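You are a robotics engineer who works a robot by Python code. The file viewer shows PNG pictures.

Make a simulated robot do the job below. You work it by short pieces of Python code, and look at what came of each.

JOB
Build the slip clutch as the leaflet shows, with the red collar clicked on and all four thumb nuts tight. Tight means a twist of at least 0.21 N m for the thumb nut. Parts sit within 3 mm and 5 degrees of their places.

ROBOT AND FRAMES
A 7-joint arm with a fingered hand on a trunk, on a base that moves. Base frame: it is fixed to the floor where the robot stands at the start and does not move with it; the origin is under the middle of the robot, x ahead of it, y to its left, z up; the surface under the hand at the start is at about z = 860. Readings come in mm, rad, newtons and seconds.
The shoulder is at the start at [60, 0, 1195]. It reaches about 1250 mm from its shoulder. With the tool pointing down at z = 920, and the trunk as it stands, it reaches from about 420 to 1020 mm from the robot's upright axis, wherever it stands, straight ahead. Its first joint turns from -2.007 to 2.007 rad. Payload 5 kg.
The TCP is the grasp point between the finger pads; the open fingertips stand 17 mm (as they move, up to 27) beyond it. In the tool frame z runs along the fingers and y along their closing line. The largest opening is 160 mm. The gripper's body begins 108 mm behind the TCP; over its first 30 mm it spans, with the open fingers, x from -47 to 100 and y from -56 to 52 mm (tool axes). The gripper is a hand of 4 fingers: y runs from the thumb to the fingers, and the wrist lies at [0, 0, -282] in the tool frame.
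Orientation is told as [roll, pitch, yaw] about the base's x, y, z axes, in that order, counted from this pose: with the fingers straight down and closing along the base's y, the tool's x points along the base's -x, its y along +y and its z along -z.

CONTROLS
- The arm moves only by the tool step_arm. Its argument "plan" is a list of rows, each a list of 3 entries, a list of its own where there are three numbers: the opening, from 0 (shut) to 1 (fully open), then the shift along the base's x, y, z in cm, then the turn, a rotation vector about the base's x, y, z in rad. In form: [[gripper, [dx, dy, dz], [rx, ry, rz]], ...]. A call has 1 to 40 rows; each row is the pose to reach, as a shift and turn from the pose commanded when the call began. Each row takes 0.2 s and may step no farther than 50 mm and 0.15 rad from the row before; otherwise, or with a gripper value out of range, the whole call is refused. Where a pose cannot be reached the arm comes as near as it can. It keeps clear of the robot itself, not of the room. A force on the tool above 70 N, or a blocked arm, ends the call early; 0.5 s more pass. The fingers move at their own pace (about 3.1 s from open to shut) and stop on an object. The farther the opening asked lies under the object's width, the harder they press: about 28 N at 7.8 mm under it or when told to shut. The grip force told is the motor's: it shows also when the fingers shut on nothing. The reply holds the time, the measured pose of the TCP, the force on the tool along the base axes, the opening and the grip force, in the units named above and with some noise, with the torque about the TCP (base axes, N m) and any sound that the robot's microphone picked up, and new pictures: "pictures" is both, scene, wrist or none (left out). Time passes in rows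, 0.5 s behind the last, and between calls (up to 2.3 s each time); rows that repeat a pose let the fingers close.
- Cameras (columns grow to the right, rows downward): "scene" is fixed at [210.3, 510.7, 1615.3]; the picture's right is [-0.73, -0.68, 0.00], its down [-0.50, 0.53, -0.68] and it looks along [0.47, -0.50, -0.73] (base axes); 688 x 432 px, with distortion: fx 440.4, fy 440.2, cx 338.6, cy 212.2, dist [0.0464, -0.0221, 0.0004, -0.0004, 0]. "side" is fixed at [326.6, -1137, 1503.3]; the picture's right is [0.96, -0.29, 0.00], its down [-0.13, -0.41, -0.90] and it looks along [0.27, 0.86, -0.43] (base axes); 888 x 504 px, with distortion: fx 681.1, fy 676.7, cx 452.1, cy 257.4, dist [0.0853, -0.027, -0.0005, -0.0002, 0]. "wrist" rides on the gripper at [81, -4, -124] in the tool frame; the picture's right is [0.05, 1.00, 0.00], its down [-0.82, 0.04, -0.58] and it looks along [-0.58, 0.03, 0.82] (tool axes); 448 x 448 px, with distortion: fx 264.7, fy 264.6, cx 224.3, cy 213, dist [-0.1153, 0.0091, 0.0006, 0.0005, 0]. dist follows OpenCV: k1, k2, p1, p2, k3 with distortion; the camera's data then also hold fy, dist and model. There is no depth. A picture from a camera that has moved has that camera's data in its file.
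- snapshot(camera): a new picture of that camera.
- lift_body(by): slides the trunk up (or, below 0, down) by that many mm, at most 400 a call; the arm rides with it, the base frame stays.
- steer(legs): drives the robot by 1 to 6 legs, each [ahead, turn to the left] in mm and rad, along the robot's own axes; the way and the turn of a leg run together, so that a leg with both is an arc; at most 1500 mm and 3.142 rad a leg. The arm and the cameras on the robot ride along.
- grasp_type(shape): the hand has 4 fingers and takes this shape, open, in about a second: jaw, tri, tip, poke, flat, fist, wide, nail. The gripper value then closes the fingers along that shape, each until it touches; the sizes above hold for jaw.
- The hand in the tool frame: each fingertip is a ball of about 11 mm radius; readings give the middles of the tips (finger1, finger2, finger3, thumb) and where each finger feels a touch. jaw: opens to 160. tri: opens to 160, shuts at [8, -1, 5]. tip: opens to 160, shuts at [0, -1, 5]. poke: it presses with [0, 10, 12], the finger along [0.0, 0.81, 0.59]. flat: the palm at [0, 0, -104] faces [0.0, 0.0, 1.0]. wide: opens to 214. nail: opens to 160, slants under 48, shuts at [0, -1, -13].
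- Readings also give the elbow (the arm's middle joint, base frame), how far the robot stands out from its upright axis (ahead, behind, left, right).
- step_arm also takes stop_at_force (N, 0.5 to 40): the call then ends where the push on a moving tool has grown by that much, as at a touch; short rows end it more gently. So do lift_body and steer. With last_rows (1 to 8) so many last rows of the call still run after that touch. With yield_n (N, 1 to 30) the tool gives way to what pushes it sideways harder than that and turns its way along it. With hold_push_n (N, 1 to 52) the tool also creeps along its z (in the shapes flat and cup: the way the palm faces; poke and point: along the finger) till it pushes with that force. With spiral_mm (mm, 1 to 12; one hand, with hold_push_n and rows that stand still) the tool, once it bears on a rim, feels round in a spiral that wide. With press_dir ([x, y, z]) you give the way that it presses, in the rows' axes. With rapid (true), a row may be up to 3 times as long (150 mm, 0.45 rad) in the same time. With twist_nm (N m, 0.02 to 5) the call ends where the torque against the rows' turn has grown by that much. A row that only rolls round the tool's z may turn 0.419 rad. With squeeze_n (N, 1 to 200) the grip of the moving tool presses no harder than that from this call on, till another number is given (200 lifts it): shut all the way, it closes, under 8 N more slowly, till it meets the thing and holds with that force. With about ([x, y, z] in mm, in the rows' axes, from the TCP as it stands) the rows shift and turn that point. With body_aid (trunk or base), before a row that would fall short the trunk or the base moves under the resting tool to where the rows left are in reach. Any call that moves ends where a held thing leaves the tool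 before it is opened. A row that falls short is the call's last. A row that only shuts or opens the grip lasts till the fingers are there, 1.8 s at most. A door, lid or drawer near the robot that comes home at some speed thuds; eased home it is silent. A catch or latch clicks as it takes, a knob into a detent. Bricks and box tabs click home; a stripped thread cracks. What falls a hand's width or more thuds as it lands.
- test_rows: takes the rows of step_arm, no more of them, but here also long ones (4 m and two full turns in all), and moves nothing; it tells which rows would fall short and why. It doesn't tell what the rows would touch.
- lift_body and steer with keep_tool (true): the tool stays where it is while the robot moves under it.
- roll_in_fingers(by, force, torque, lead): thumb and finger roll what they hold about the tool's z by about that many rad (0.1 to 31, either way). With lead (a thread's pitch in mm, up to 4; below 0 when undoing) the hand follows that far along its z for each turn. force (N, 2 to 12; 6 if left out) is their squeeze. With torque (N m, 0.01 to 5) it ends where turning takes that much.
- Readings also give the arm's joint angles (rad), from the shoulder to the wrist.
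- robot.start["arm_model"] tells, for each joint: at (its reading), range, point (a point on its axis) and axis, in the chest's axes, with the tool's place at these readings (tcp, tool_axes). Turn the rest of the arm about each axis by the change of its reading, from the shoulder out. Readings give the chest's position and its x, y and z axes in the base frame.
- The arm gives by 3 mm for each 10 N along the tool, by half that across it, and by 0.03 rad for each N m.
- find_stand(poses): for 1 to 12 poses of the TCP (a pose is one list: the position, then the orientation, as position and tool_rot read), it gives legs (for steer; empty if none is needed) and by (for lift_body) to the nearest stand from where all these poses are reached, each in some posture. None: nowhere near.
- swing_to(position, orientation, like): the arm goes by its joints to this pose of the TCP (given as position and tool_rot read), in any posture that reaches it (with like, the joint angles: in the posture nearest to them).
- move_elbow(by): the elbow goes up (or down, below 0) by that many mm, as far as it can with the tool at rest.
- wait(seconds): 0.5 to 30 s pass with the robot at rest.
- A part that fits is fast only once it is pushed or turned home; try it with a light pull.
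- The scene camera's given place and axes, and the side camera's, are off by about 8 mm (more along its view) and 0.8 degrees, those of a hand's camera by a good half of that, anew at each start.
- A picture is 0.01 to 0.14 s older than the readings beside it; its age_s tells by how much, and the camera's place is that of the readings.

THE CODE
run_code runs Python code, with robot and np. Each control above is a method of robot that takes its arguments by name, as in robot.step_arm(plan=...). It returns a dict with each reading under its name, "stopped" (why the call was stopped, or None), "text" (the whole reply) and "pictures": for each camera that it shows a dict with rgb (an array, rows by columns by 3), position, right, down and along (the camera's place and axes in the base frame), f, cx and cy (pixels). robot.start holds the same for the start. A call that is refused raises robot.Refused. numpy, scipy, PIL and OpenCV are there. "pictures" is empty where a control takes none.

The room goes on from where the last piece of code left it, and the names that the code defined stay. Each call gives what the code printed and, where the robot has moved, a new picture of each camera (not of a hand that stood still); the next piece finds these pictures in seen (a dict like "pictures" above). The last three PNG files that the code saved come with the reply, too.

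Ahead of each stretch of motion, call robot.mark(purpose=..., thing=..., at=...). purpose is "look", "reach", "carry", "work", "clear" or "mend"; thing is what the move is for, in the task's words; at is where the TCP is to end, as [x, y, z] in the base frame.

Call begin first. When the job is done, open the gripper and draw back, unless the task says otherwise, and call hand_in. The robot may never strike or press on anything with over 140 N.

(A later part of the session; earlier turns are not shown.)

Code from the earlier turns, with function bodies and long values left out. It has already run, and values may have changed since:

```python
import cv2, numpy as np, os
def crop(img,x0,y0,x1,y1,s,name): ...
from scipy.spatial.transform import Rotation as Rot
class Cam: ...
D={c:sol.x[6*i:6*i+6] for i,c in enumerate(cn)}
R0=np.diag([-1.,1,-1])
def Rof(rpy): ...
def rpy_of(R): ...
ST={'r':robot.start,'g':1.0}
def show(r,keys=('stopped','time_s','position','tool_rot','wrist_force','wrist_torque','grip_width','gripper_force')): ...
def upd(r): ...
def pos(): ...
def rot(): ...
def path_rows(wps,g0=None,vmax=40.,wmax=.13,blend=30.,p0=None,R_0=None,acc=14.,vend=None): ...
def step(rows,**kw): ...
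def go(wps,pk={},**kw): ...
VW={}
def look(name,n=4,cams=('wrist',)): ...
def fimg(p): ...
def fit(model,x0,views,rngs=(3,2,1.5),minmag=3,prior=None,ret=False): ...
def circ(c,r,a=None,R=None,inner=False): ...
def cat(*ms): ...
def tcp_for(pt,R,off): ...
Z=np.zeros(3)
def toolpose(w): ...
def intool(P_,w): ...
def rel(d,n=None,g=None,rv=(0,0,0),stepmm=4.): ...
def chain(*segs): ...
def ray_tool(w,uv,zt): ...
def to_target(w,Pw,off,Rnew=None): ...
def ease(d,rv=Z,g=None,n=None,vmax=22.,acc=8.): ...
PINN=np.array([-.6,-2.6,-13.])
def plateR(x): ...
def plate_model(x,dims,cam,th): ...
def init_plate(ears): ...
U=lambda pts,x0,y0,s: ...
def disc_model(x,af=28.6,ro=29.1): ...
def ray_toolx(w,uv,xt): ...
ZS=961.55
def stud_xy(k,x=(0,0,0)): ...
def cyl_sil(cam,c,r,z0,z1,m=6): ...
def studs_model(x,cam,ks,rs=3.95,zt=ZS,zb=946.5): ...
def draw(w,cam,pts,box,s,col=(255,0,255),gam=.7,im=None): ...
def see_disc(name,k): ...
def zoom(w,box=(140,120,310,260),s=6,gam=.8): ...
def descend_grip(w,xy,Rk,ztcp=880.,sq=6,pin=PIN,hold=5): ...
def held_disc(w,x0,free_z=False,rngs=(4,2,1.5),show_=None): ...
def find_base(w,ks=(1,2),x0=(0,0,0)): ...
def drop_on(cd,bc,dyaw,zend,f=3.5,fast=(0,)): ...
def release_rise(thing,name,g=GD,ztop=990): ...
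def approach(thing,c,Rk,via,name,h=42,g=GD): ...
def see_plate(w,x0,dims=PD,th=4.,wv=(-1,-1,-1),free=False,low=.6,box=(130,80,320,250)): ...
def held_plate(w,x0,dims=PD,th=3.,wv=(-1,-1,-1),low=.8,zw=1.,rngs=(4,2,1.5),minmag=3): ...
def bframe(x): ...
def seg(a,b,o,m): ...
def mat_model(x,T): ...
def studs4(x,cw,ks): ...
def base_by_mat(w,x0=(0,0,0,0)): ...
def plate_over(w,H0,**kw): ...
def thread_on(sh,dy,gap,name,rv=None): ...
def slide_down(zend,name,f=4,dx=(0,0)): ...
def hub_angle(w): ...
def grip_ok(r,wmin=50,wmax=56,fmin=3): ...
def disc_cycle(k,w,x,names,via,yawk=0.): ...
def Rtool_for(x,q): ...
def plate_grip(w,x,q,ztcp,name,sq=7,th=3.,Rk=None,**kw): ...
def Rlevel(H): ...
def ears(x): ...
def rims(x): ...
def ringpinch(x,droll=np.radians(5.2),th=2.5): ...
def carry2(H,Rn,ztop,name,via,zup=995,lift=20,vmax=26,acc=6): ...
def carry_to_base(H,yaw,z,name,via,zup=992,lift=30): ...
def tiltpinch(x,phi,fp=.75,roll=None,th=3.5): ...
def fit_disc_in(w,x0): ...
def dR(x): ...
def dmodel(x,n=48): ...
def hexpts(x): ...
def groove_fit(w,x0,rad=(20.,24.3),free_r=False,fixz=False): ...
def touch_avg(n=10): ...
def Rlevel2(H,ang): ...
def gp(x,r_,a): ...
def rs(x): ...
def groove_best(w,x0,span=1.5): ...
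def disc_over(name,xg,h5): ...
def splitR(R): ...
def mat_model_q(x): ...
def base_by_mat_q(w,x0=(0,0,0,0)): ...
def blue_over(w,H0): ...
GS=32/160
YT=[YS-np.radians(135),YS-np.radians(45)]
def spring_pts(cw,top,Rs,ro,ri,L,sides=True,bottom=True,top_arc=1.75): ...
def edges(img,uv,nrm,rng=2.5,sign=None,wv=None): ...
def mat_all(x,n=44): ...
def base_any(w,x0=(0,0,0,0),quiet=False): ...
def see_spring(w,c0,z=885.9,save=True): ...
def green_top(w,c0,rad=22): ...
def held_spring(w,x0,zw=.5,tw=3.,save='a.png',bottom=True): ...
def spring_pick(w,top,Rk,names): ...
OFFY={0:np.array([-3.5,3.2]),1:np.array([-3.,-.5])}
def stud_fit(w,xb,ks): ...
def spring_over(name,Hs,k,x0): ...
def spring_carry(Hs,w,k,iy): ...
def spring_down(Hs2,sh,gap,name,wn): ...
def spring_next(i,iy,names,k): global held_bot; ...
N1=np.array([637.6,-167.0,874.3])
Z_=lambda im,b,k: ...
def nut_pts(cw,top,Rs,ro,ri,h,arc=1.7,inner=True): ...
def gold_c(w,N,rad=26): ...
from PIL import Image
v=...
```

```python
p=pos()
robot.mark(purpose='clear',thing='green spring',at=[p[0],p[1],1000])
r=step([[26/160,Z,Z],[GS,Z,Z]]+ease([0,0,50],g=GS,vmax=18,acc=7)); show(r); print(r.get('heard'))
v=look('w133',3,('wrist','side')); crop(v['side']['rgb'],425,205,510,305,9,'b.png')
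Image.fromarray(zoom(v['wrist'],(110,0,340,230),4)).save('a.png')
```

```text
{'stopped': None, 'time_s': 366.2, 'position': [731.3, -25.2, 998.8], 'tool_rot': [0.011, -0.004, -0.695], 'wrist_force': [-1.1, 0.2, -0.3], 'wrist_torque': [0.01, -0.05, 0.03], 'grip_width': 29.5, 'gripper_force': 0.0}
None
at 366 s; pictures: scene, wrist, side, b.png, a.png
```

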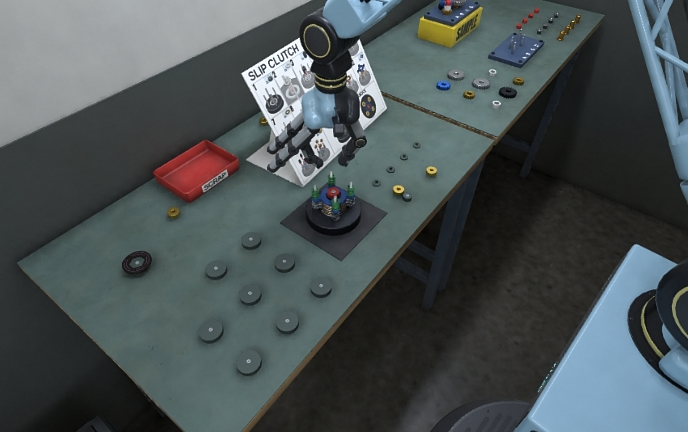

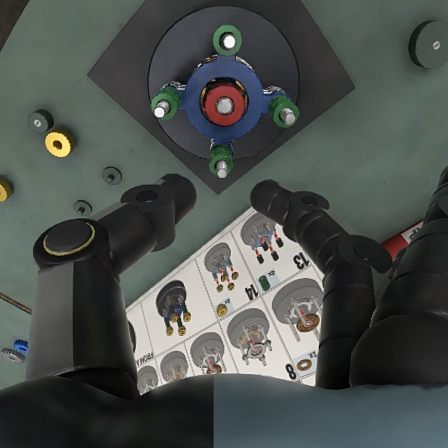

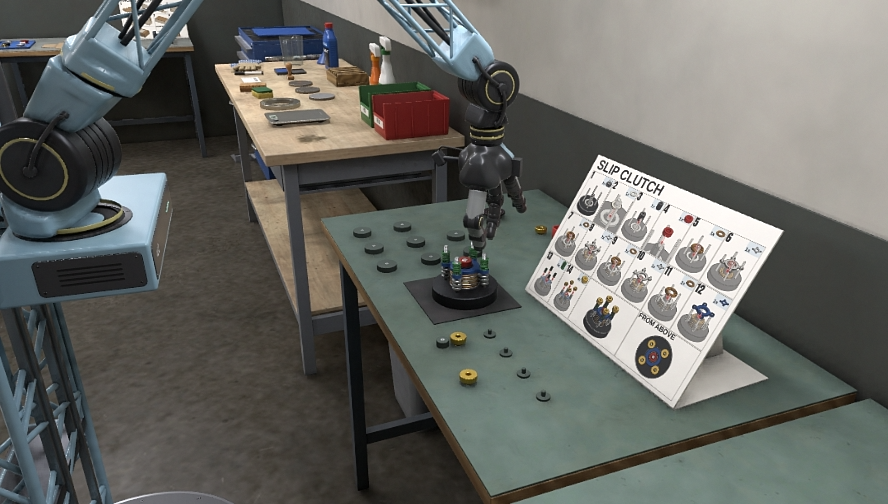

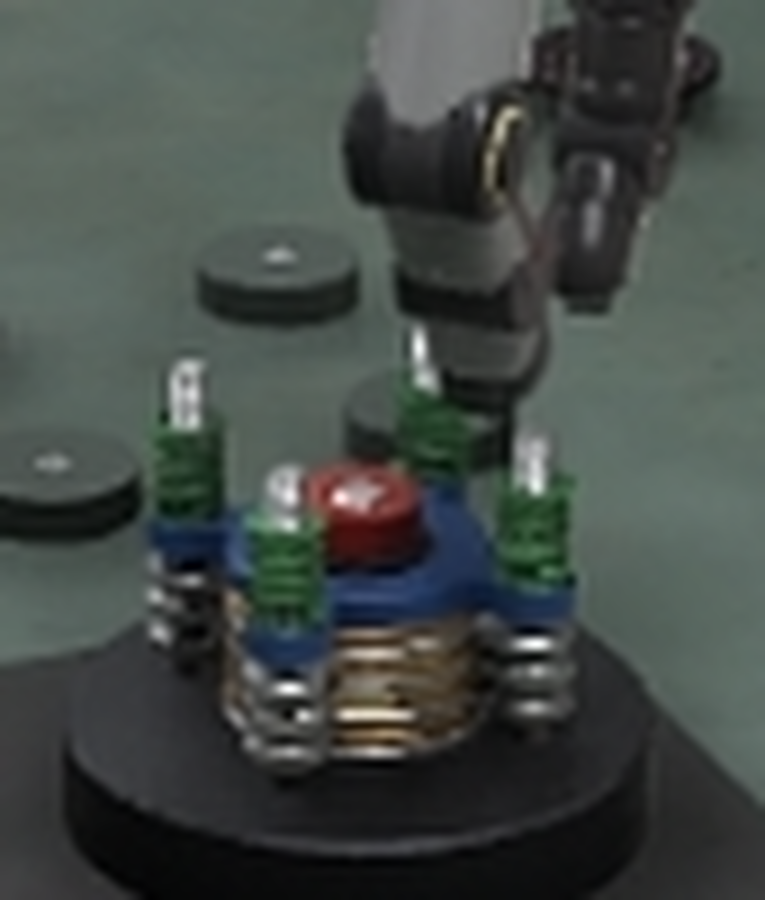

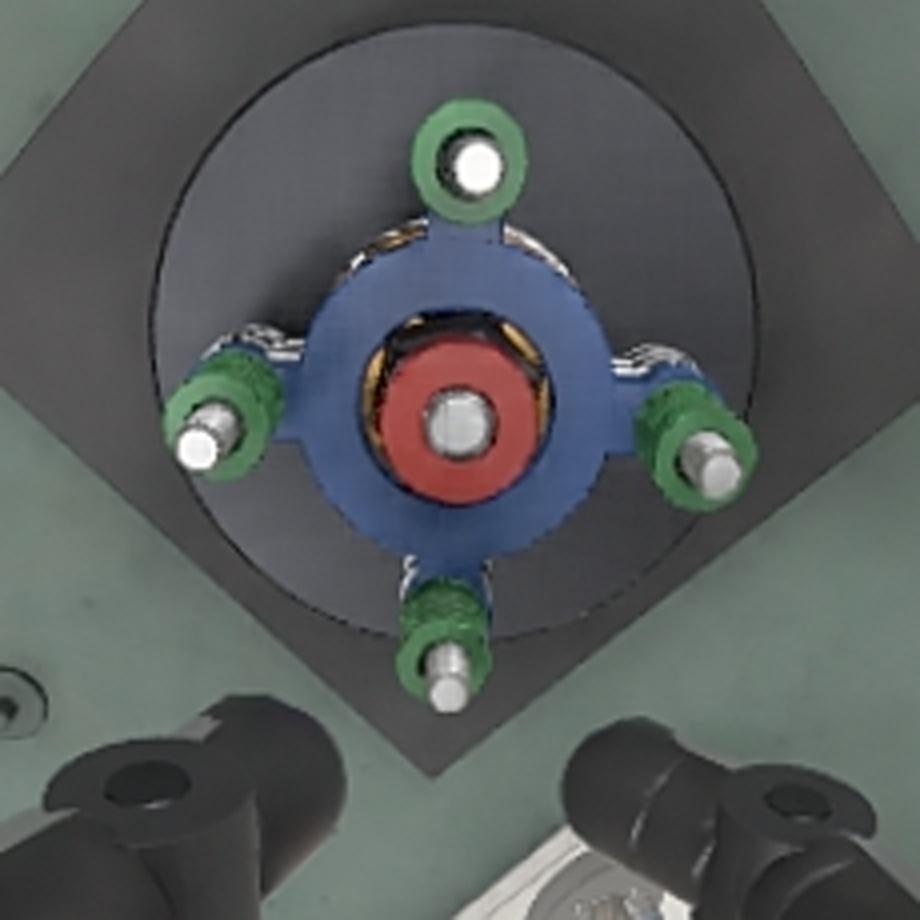

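```python
GN=39/160
Rk=Rof([0,0,np.radians(-153)]); top=N1+np.r_[-3,4,0]
tc=tcp_for([top[0],top[1],872],Rk,PINN); print(tc)
robot.mark(purpose='reach',thing='thumb nut',at=list(tc))
r=upd(robot.grasp_type(shape='nail')); ST['g']=1.0; show(r)
p=pos(); Rm=Rof([0,0,np.radians(-110)])
wps=[([690,-110,992],Rm,GN),([tc[0]+3,tc[1]+5,945],Rk,GN),(tc+[0,0,36],Rk,GN)]
rows=path_rows(wps,g0=GN,blend=40,vmax=40); print(len(rows))
t=robot.test_rows(plan=[[float(g),[float(x) for x in a],[float(x) for x in b]] for g,a,b in rows]); print(t['text'])
```

```text
[ 636.31 -165.04  859.  ]
{'stopped': None, 'time_s': 367.1, 'position': [731.2, -25.0, 998.5], 'tool_rot': [0.011, -0.003, -0.695], 'wrist_force': [0.0, 0.8, -0.1], 'wrist_torque': [0.02, 0.04, -0.01], 'grip_width': 159.3, 'gripper_force': 0.1}
19
every row is in reach
fingertips at the last pose, as now bent (base frame): [[719.0, -263.0, 910.0], [676.0, -244.0, 888.0], [665.0, -289.0, 909.0], [595.0, -86.0, 889.0]]
at 367 s; pictures: scene, wrist, side
```

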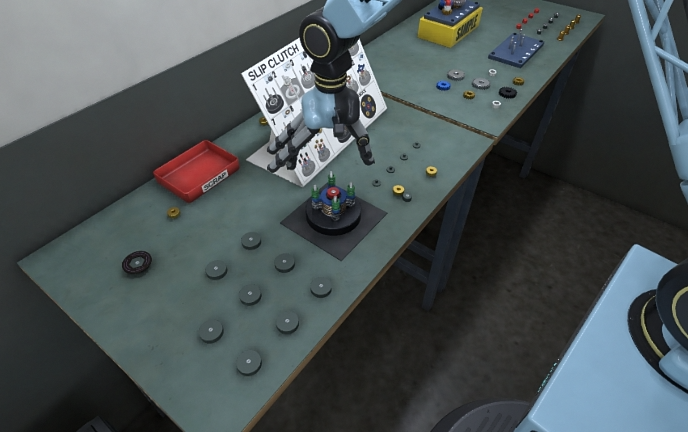

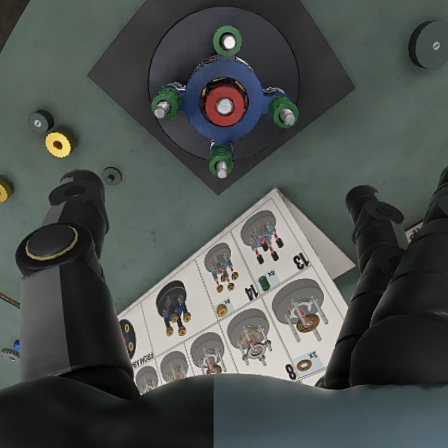

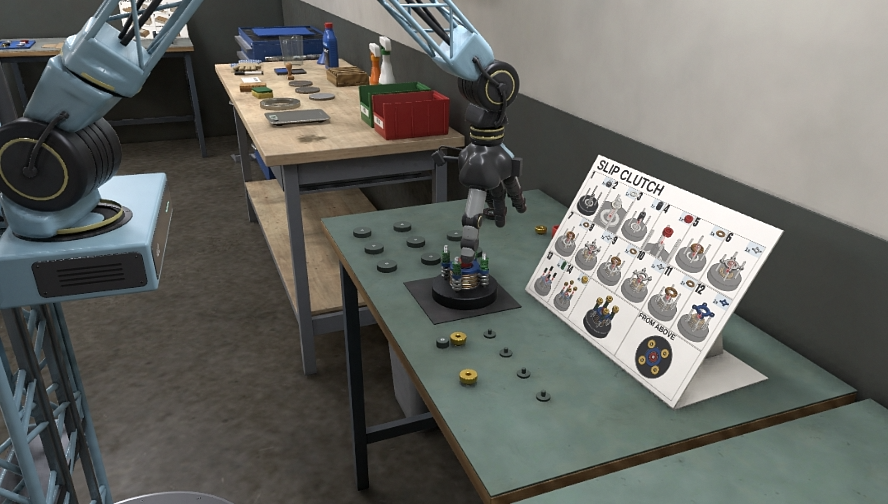

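```python
r=step(rows); show(r)
r=upd(robot.wait(seconds=.5)); show(r); print(r['fingertips'])
w=look('w134',4,('wrist',))['wrist']; cw=Cam(w,D['wrist'])
def see_nut(w,N,save='a.png',free=False):
    cw=Cam(w,D['wrist']); I3=np.eye(3)
    if free:
        f=lambda x,i:nut_pts(cw,np.r_[x[:2],N[2]],I3,x[2],x[3],x[4])
        x,e,n=fit(f,np.r_[N[:2],13.7,5,8.8],[(fimg(w),cw)],(5,3,2,1.5),minmag=3)
    else:
        f=lambda x,i:nut_pts(cw,np.r_[x[:2],N[2]],I3,13.7,5,8.8)
        x,e,n=fit(f,N[:2],[(fimg(w),cw)],(5,3,2,1.5),minmag=3)
    print('nut',x,round(e,2),n)
    uv=cw.proj(np.r_[x[:2],N[2]][None])[0].astype(int); bx=np.array([max(uv[0]-50,0),max(uv[1]-50,0),uv[0]+50,uv[1]+50])
    if save: Image.fromarray(draw(w,cw,f(x,0)[0],bx,9,gam=1.)).save(save)
    return np.r_[x[:2],N[2]]
g=gold_c(w,top); print(g)
n1=see_nut(w,g,free=True); print(intool(n1,w))
```

```text
{'stopped': None, 'time_s': 371.4, 'position': [634.5, -166.0, 895.2], 'tool_rot': [-0.002, 0.002, -2.667], 'wrist_force': [-0.9, 0.3, -0.5], 'wrist_torque': [0.0, -0.02, -0.01], 'grip_width': 39.4, 'gripper_force': 0.1}
{'stopped': None, 'time_s': 371.9, 'position': [634.4, -165.8, 895.5], 'tool_rot': [0.001, 0.003, -2.666], 'wrist_force': [0.2, -0.3, -0.2], 'wrist_torque': [0.01, -0.03, 0.02], 'grip_width': 39.4, 'gripper_force': 0.1}
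[[30.7, 121.9, -12.6], [-0.2, 29.5, -12.1], [-30.8, 123.4, -13.2], [0.2, -32.7, -14.4]]
[ 632.81 -162.36  874.3 ]
nut [ 634.1  -161.66   13.92    4.48   -0.35] 0.15 70
[ 0.61 -2.68 20.38]
at 372 s; pictures: scene, wrist, side, a.png
```

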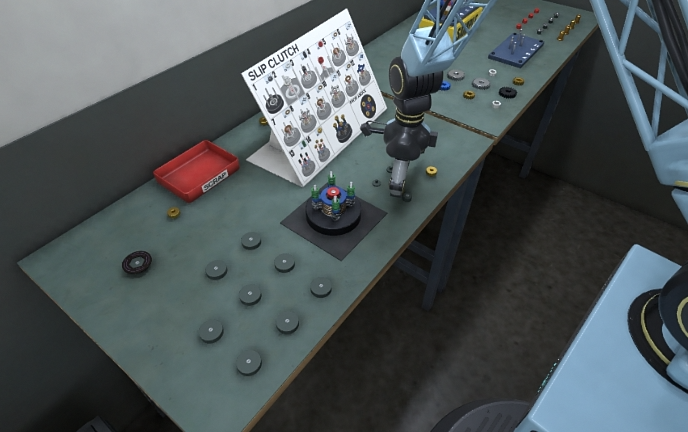

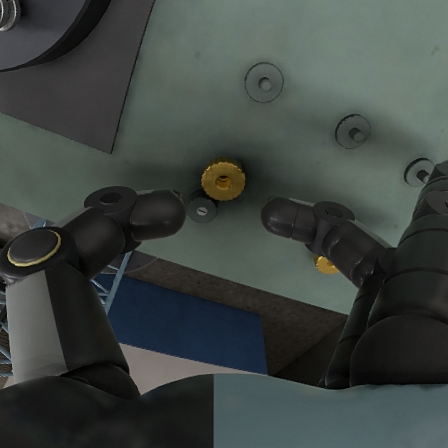

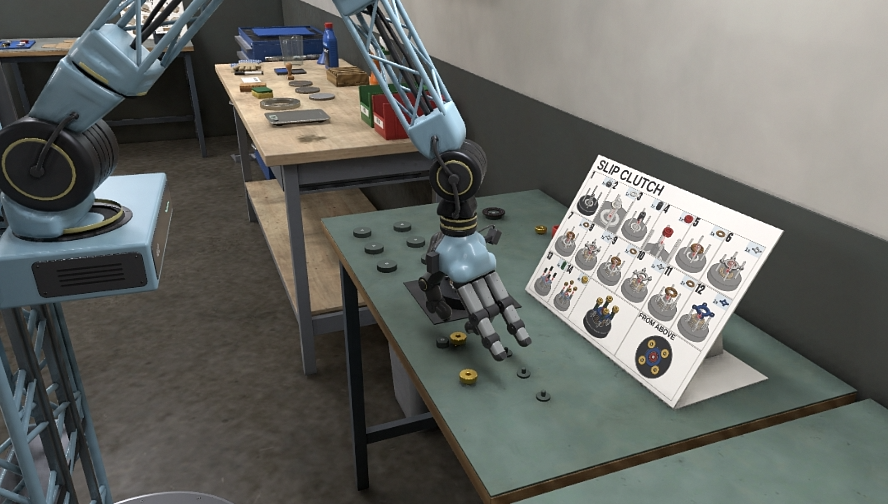

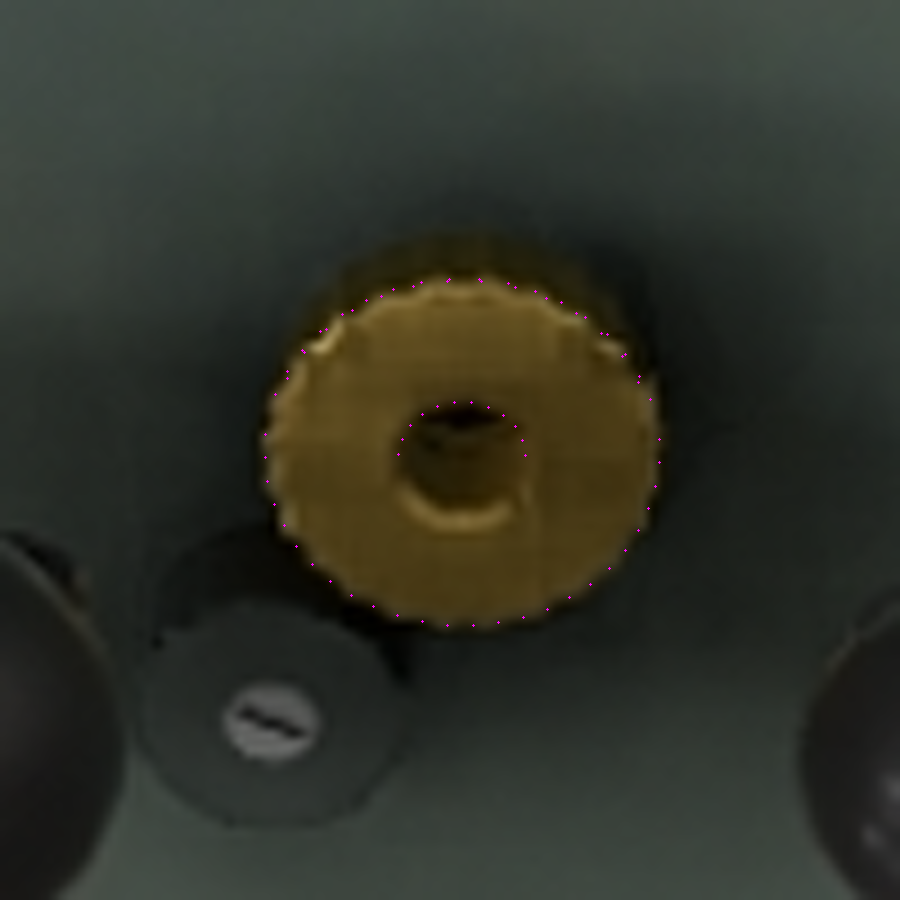

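```python
RN=13.9
def nut_top(cw,top,Rs,ro=RN,ri=4.5,arcs=None):
    v=Rs.T@(cw.C-top); a0=np.arctan2(v[1],v[0]); ms=[]; W=[]
    far=np.linspace(-1.7,1.7,30) if arcs is None else np.linspace(-arcs,arcs,24)
    near=np.linspace(-1.2,1.2,20) if arcs is None else np.linspace(-min(arcs,1.2),min(arcs,1.2),20)
    ms.append(circ(top,ro,a0+np.pi+far,Rs)); W+=[(-1,-.3,1.3)]*len(far)
    ms.append(circ(top,ro-.1,a0+near,Rs)); W+=[(-1,-1,0)]*len(near)
    ms.append(circ(top,ri,a0+np.linspace(-1.5,1.5,12),Rs,True)); W+=[(-1,-1,0)]*12
    return (*cat(*ms),np.array(W,float))
def see_nut(w,N,save='a.png',arcs=None,rngs=(5,3,2,1.5)):
    cw=Cam(w,D['wrist']); I3=np.eye(3)
    f=lambda x,i:nut_top(cw,np.r_[x[:2],N[2]],I3,x[2],x[3],arcs)
    x,e,n=fit(f,np.r_[N[:2],RN,4.5],[(fimg(w),cw)],rngs,minmag=3,prior=lambda x:np.r_[(x[2]-RN)*.5,(x[3]-4.5)*.5])
    t=np.r_[x[:2],N[2]]; print('nut',x,round(e,2),n,'in tool',intool(t,w))
    uv=cw.proj(t[None])[0].astype(int); bx=np.array([max(uv[0]-60,0),max(uv[1]-50,0),uv[0]+60,uv[1]+50])
    if save: Image.fromarray(draw(w,cw,f(x,0)[0],bx,8,gam=.8)).save(save)
    return t
n1=see_nut(w,n1,None)
d,rv=to_target(w,n1,np.r_[PINN[:2],-11.0],Rk); print(d,rv)
r=step(ease(d,rv,acc=6,vmax=12),stop_at_force=4); show(r)
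w=look('w135',4,('wrist',))['wrist']; n1b=see_nut(w,n1)
```

```text
nut [ 634.   -161.71   13.85    4.59] 0.15 64 in tool [ 0.49 -2.68 20.38]
[  1.01   0.65 -31.37] [-0.  0. -0.]
{'stopped': None, 'time_s': 373.6, 'position': [636.2, -163.6, 863.4], 'tool_rot': [-0.001, 0.0, -2.675], 'wrist_force': [-0.5, 0.4, -0.9], 'wrist_torque': [-0.01, 0.0, 0.03], 'grip_width': 39.4, 'gripper_force': 0.1}
nut [ 634.67 -162.78   13.85    4.56] 0.14 63 in tool [ -1.49  -2.42 -11.5 ]
at 374 s; pictures: scene, wrist, side, a.png
```

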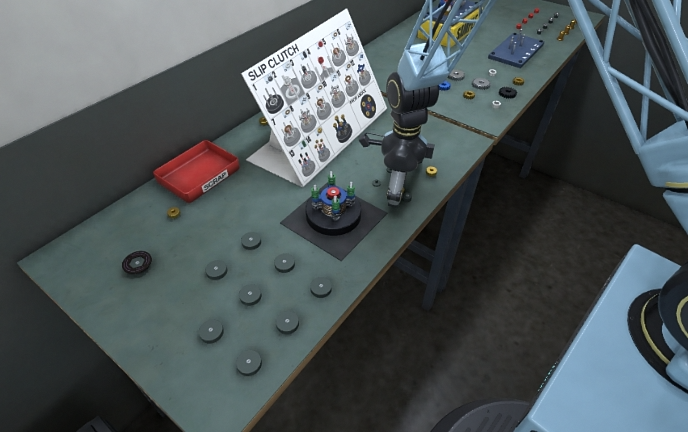

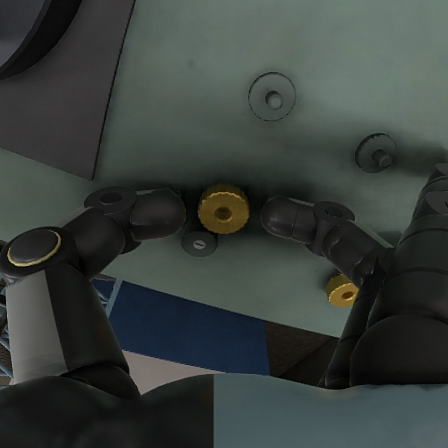

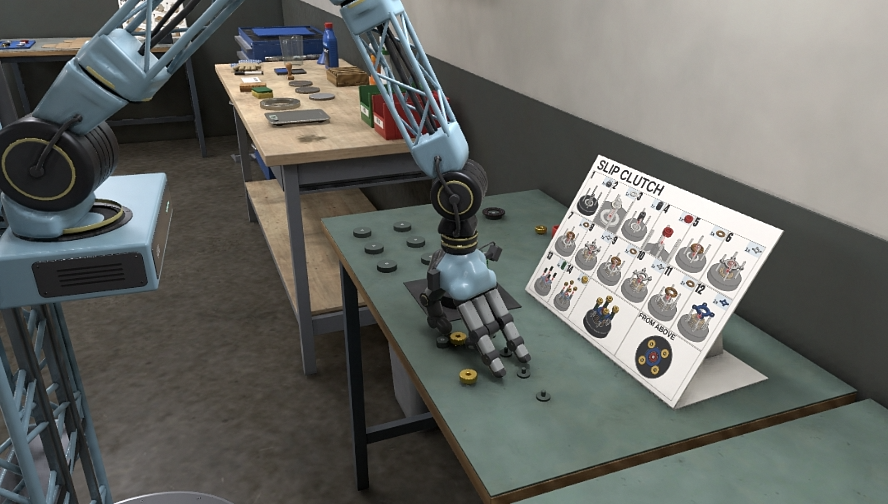

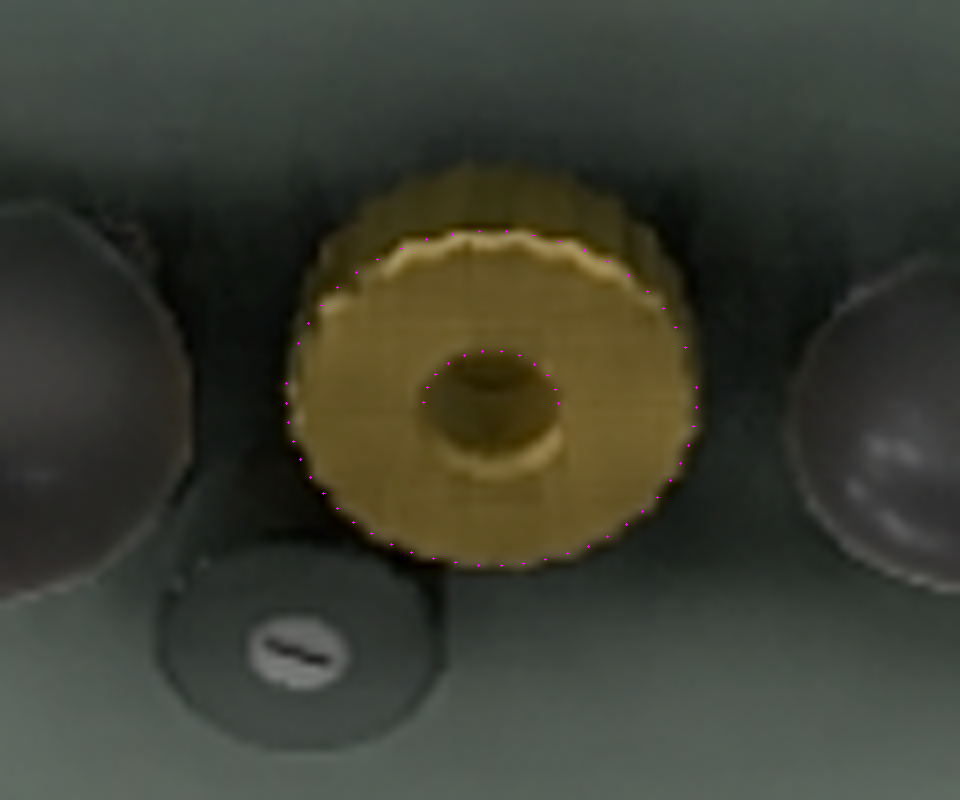

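```python
p_,R_=toolpose(w); e=intool(n1b,w)-PINN; e[2]=0; d=R_@e; print(d)
r=step([[GN,np.r_[d[:2],-1.5]/10,Z],[GN,np.r_[d[:2],-2.5]/10,Z],[GN,np.r_[d[:2],-2.5]/10,Z]],hold_push_n=3); show(r); print(r['fingertips'],r.get('touch'))
r=step([[0,Z,Z]]*4,hold_push_n=3,squeeze_n=7); show(r); print(r['fingertips'],r.get('touch'))
w=look('w136',4,('wrist',))['wrist']; n1c=see_nut(w,n1b,arcs=1.1)
```

```text
[-0.71 -0.56 -0.  ]
{'stopped': None, 'time_s': 374.5, 'position': [636.9, -165.8, 859.9], 'tool_rot': [0.002, -0.006, -2.674], 'wrist_force': [-0.2, 0.2, 1.8], 'wrist_torque': [-0.02, -0.02, 0.02], 'grip_width': 39.8, 'gripper_force': 0.0}
[[30.7, 121.9, -12.6], [-0.2, 29.5, -12.1], [-30.8, 123.4, -13.2], [0.2, -32.7, -14.4]] [None, [5.6, 24.4, -0.9], None, None]
{'stopped': None, 'time_s': 376.2, 'position': [637.7, -165.7, 859.4], 'tool_rot': [0.022, -0.001, -2.677], 'wrist_force': [1.2, -2.7, 5.9], 'wrist_torque': [-0.66, -0.42, -0.1], 'grip_width': 23.0, 'gripper_force': 7.1}
[[29.6, 114.0, -6.5], [0.6, 20.8, -11.5], [-30.0, 115.6, -5.9], [-0.2, -26.0, -14.5]] [[29.5, 114.4, 3.0], [0.0, 12.0, -12.9], [-30.3, 115.4, 2.8], [-0.7, -14.9, -14.5]]
nut [ 634.21 -163.23   14.09    4.72] 0.15 55 in tool [ -2.02  -3.77 -14.97]
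at 376 s; pictures: scene, wrist, side, a.png
```

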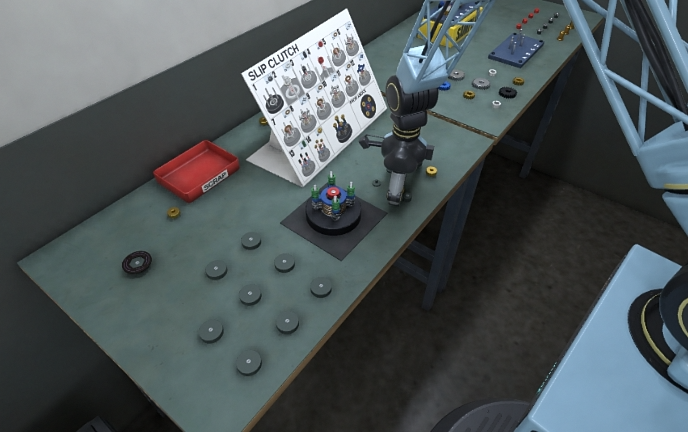

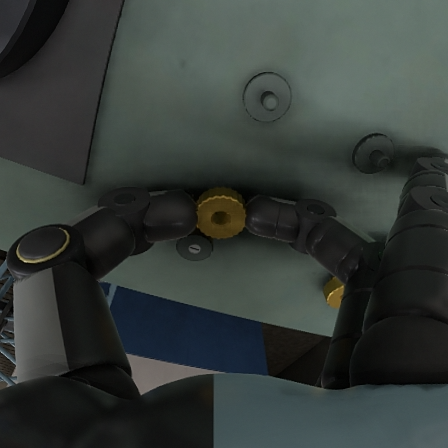

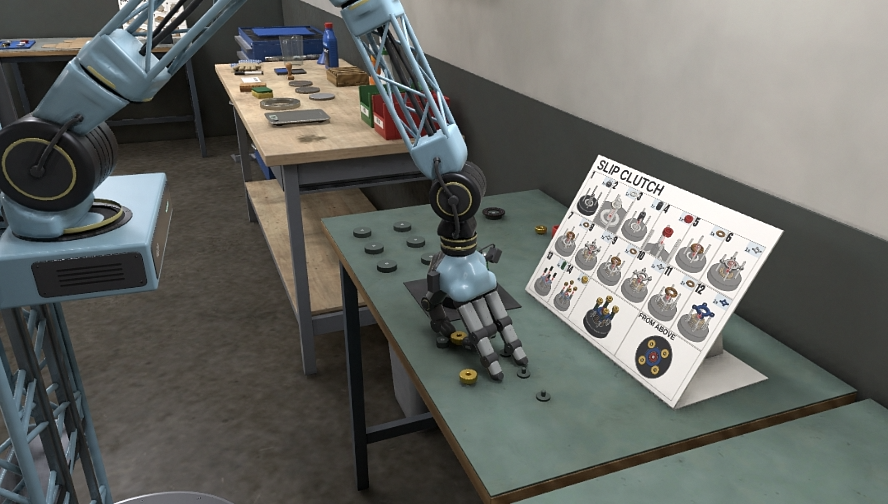

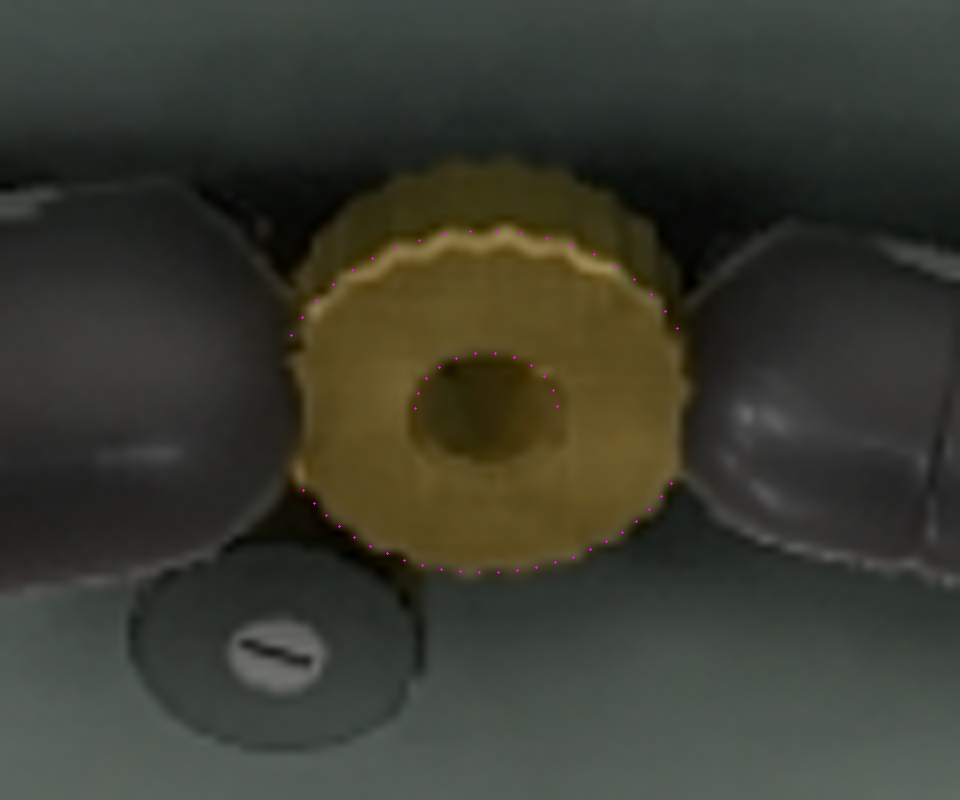

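```python
def nut_full(cw,top,Rs,ro=13.85,ri=4.6,h=8.8,arcs=None,hole=True):
    P_,T_,O_,W=nut_top(cw,top,Rs,ro,ri,arcs)
    if not hole: P_,T_,O_,W=P_[:-12],T_[:-12],O_[:-12],W[:-12]
    v=Rs.T@(cw.C-top); a0=np.arctan2(v[1],v[0])
    b=circ(top-Rs[:,2]*h,ro,a0+np.linspace(-1.0,1.0,18),Rs)
    return np.r_[P_,b[0]],np.r_[T_,b[1]],np.r_[O_,b[2]],np.r_[W,np.array([(-1,-.7,1.7)]*18)]
w=VW['w135']['wrist']; cw=Cam(w,D['wrist'])
f=lambda x,i:nut_full(cw,np.r_[x[:2],874.3],np.eye(3),x[2],x[3],x[4])
x,e,n=fit(f,np.r_[n1b[:2],13.85,4.6,8.8],[(fimg(w),cw)],(2,1.5),minmag=2); print(x,e,n)
NH=x[4]
robot.mark(purpose='carry',thing='thumb nut',at=[*stud_xy(2),960])
r=step(rel([0,0,32],4,g=0)); show(r); print(r['fingertips'],r.get('touch'))
def held_nut(w,x0,save='a.png',zw=.1,tw=1.,hole=True):
    p_,R_=toolpose(w); cw=Cam(w,D['wrist']); Rl=R_@R0
    def f(x,i): return nut_full(cw,p_+R_@x[:3],Rl@Rot.from_rotvec([x[3],x[4],0]).as_matrix(),h=NH,arcs=1.15,hole=hole)
    x,e,n=fit(f,x0,[(fimg(w),cw)],(3,2,1.5),minmag=2,prior=lambda x:np.r_[(x[2]-x0[2])*zw,(x[3:5]-x0[3:5])*tw])
    Rs=Rl@Rot.from_rotvec([x[3],x[4],0]).as_matrix(); bot=p_+R_@x[:3]-Rs[:,2]*14
    print('held nut',x[:3],np.degrees(x[3:]),round(e,2),n,'bottom in tool',intool(bot,w),'axis',np.degrees(Rs[:2,2]))
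    if save: Image.fromarray(draw(w,cw,f(x,0)[0],np.array([170,165,280,255]),9)).save(save)
    return x,bot,Rs,f(x,0)[0]
w=look('w137',5,('wrist',))['wrist']
Hn,bot,Rs,pts=held_nut(w,np.r_[-.6,-3.5,-16.8,0,0])
```

```text
[ 634.68 -162.79   13.85    4.56    8.25] 0.16220764669401813 79
{'stopped': None, 'time_s': 377.4, 'position': [634.8, -163.3, 890.3], 'tool_rot': [0.004, -0.004, -2.676], 'wrist_force': [0.4, 0.2, -0.8], 'wrist_torque': [-0.01, 0.02, 0.01], 'grip_width': 21.6, 'gripper_force': 7.3}
[[30.4, 102.8, 1.8], [0.1, 20.3, -12.1], [-29.7, 95.3, 4.2], [-0.2, -26.0, -14.5]] [None, [0.1, 11.5, -12.6], None, [-0.9, -15.5, -14.2]]
held nut [ -0.85  -3.89 -15.8 ] [-0.59 -0.06] 0.18 76 bottom in tool [-0.87 -4.04 -1.8 ] axis [ 0.4  -0.31]
at 377 s; pictures: scene, wrist, side, a.png
```

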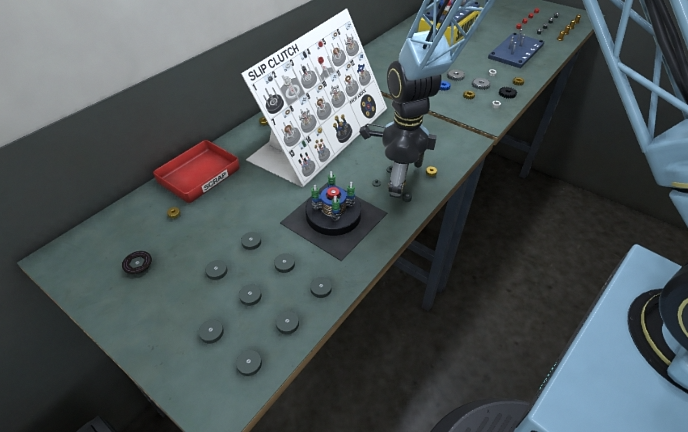

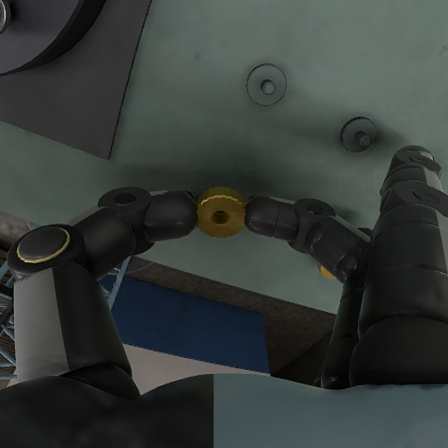

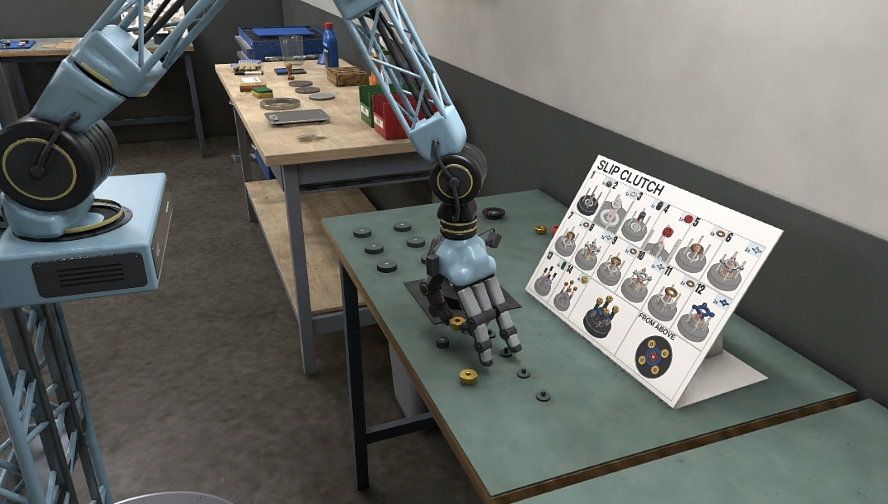

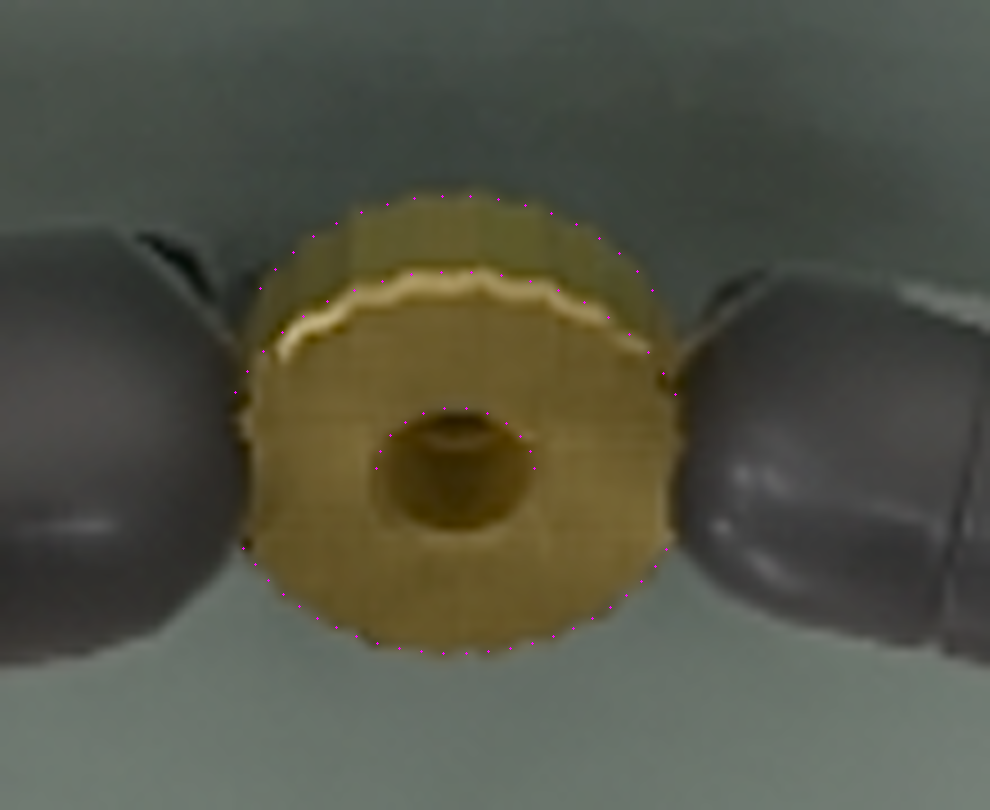

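```python
def nut_carry(b,k,iy,via=None,vmax=28):
    Rk=Rof([0,0,YT[iy]]); tg=np.r_[stud_xy(k)+OFFY[iy],ZS+5]-Rk@b; p=pos()
    robot.mark(purpose='carry',thing='thumb nut',at=[tg[0],tg[1],959.5])
    via=via or [([p[0]+(tg[0]-p[0])*.15,p[1]+(tg[1]-p[1])*.15,955],None,0),([(p[0]+tg[0]*2)/3,min(-75,tg[1]-40),990],Rk,0)]
    r=go(via+[([tg[0],tg[1],988],Rk,0),(tg,Rk,0)],pk=dict(vmax=vmax,acc=7,blend=20))
    if r['stopped']: show(r); raise Exception(r['stopped'])
    r=upd(robot.wait(seconds=.5)); show(r); print(r['fingertips'],r.get('touch'))
def nut_over(name,Hs,k,x0):
    v=look(name,5,('wrist','side')); w=v['wrist']; cw=Cam(w,D['wrist'])
    xb=base_any(w,np.r_[x0,0,0]); Hn,bot,Rs,pts=held_nut(w,Hs,zw=.7,tw=3.,save=None)
    s=stud_xy(k,xb); sh=s-bot[:2]; gap=bot[2]-ZS-xb[3]; p_,R_=toolpose(w); print('shift',sh,'in tool',(R_.T@np.r_[sh,0])[:2],'gap',round(gap,1))
    tops=np.concatenate([circ(np.r_[stud_xy(j,xb),z+xb[3]],r_,np.linspace(0,6.28,20))[0] for j in range(4) for z,r_ in ((ZS,3.4),(945.6,4),(926,4))])
    bx=np.array([110,60,340,250]); im=draw(w,cw,pts,bx,5); Image.fromarray(draw(w,cw,tops,bx,5,(0,255,255),im=im)).save('a.png')
    crop(v['side']['rgb'],425,205,510,305,9,'b.png')
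    return Hn,sh,gap,xb
nut_carry(intool(bot,w),2,0)
Hn,sh,gap,xb=nut_over('w138',Hn,2,OFFY[0])
stud_fit(VW['w138']['wrist'],xb,[0,1,3])
```

```text
{'stopped': None, 'time_s': 380.6, 'position': [676.0, -33.8, 964.1], 'tool_rot': [0.0, 0.003, -2.269], 'wrist_force': [-0.8, -0.4, -0.3], 'wrist_torque': [-0.01, -0.01, -0.02], 'grip_width': 21.6, 'gripper_force': 7.2}
[[30.4, 102.8, 1.8], [0.1, 20.3, -12.1], [-29.7, 95.3, 4.2], [-0.2, -26.0, -14.5]] [None, [-0.6, 11.5, -11.8], None, [0.2, -14.6, -14.0]]
mat [-3.55  3.02 -0.12] 0.12 0.08 104 [32 23 26 22]
held nut [ -1.1   -3.82 -15.4 ] [-0.82 -0.54] 0.15 74 bottom in tool [-1.23 -4.02 -1.4 ] axis [ 0.9  -0.18]
shift [-0.67  1.65] in tool [ 0.83 -1.58] gap 3.1
studs [0, 1, 3] [ 0.73 -0.07] 0.26 50
at 381 s; pictures: scene, wrist, side, a.png, b.png
```

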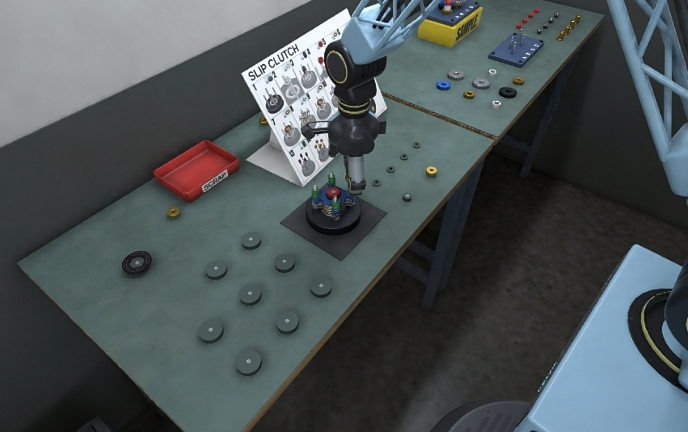

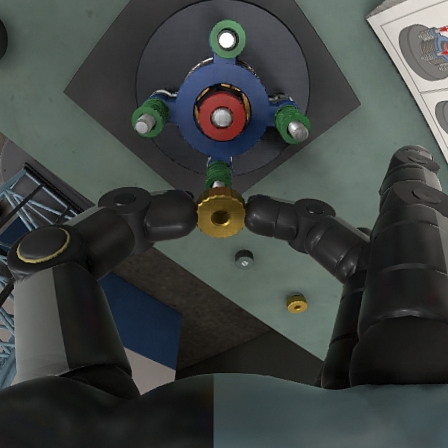

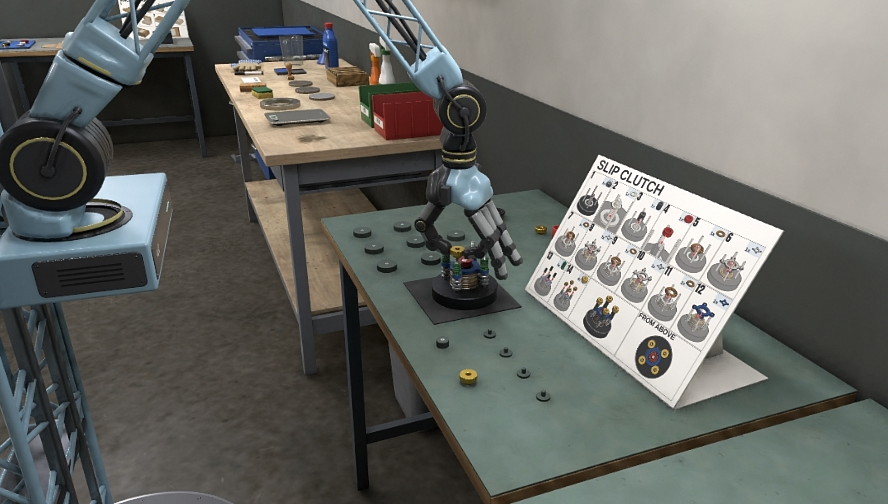

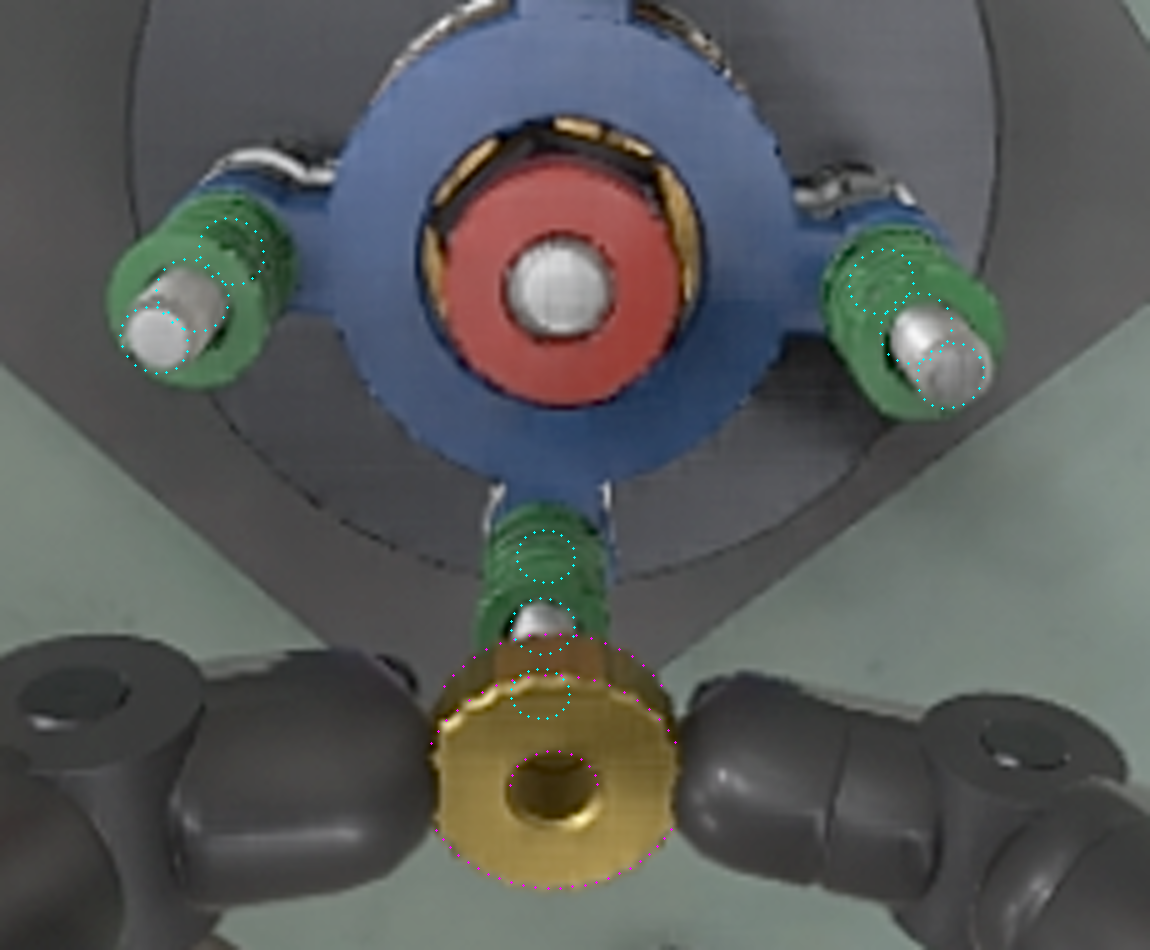

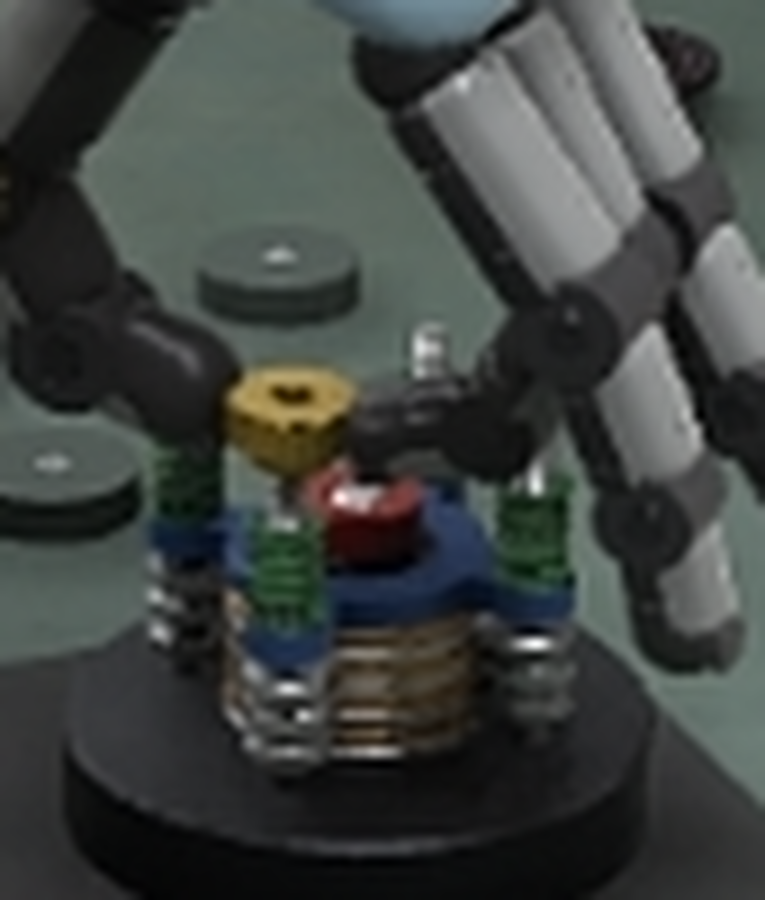

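```python
sh2=sh+np.array([.35,0])
rows=chain(rel(np.r_[sh2,-(gap-1.8)],2),rel([0,0,-12],8))
r=step(rows,stop_at_force=3); show(r); print(r['fingertips'],r.get('touch'),r.get('heard'))
Hn,sh,gap,xb=nut_over('w139',Hn,2,xb[:2])
```

```text
{'stopped': "stopped in row 9: the force on the tool changed by as much as was asked; the commanded pose now lies on the row's line, as far along as the tool got", 'time_s': 382.9, 'position': [676.1, -30.9, 954.0], 'tool_rot': [0.0, 0.003, -2.269], 'wrist_force': [-3.0, 0.3, -3.1], 'wrist_torque': [-0.02, -0.06, -0.02], 'grip_width': 21.3, 'gripper_force': 6.9}
[[30.4, 102.8, 1.8], [0.1, 20.3, -12.1], [-29.7, 95.3, 4.2], [0.2, -25.8, -12.2]] [None, [0.0, 10.8, -11.0], None, [-0.1, -16.1, -12.9]] None
mat [-4.71  4.4  -0.62] 0.14 0.08 99 [30 23 23 22]
held nut [ -1.39  -4.53 -14.64] [-0.04 -0.42] 0.15 76 bottom in tool [-1.49 -4.54 -0.64] axis [0.27 0.16]
shift [-0.57  0.45] in tool [-0.02 -0.72] gap -7.3
at 383 s; pictures: scene, wrist, side, a.png, b.png
```

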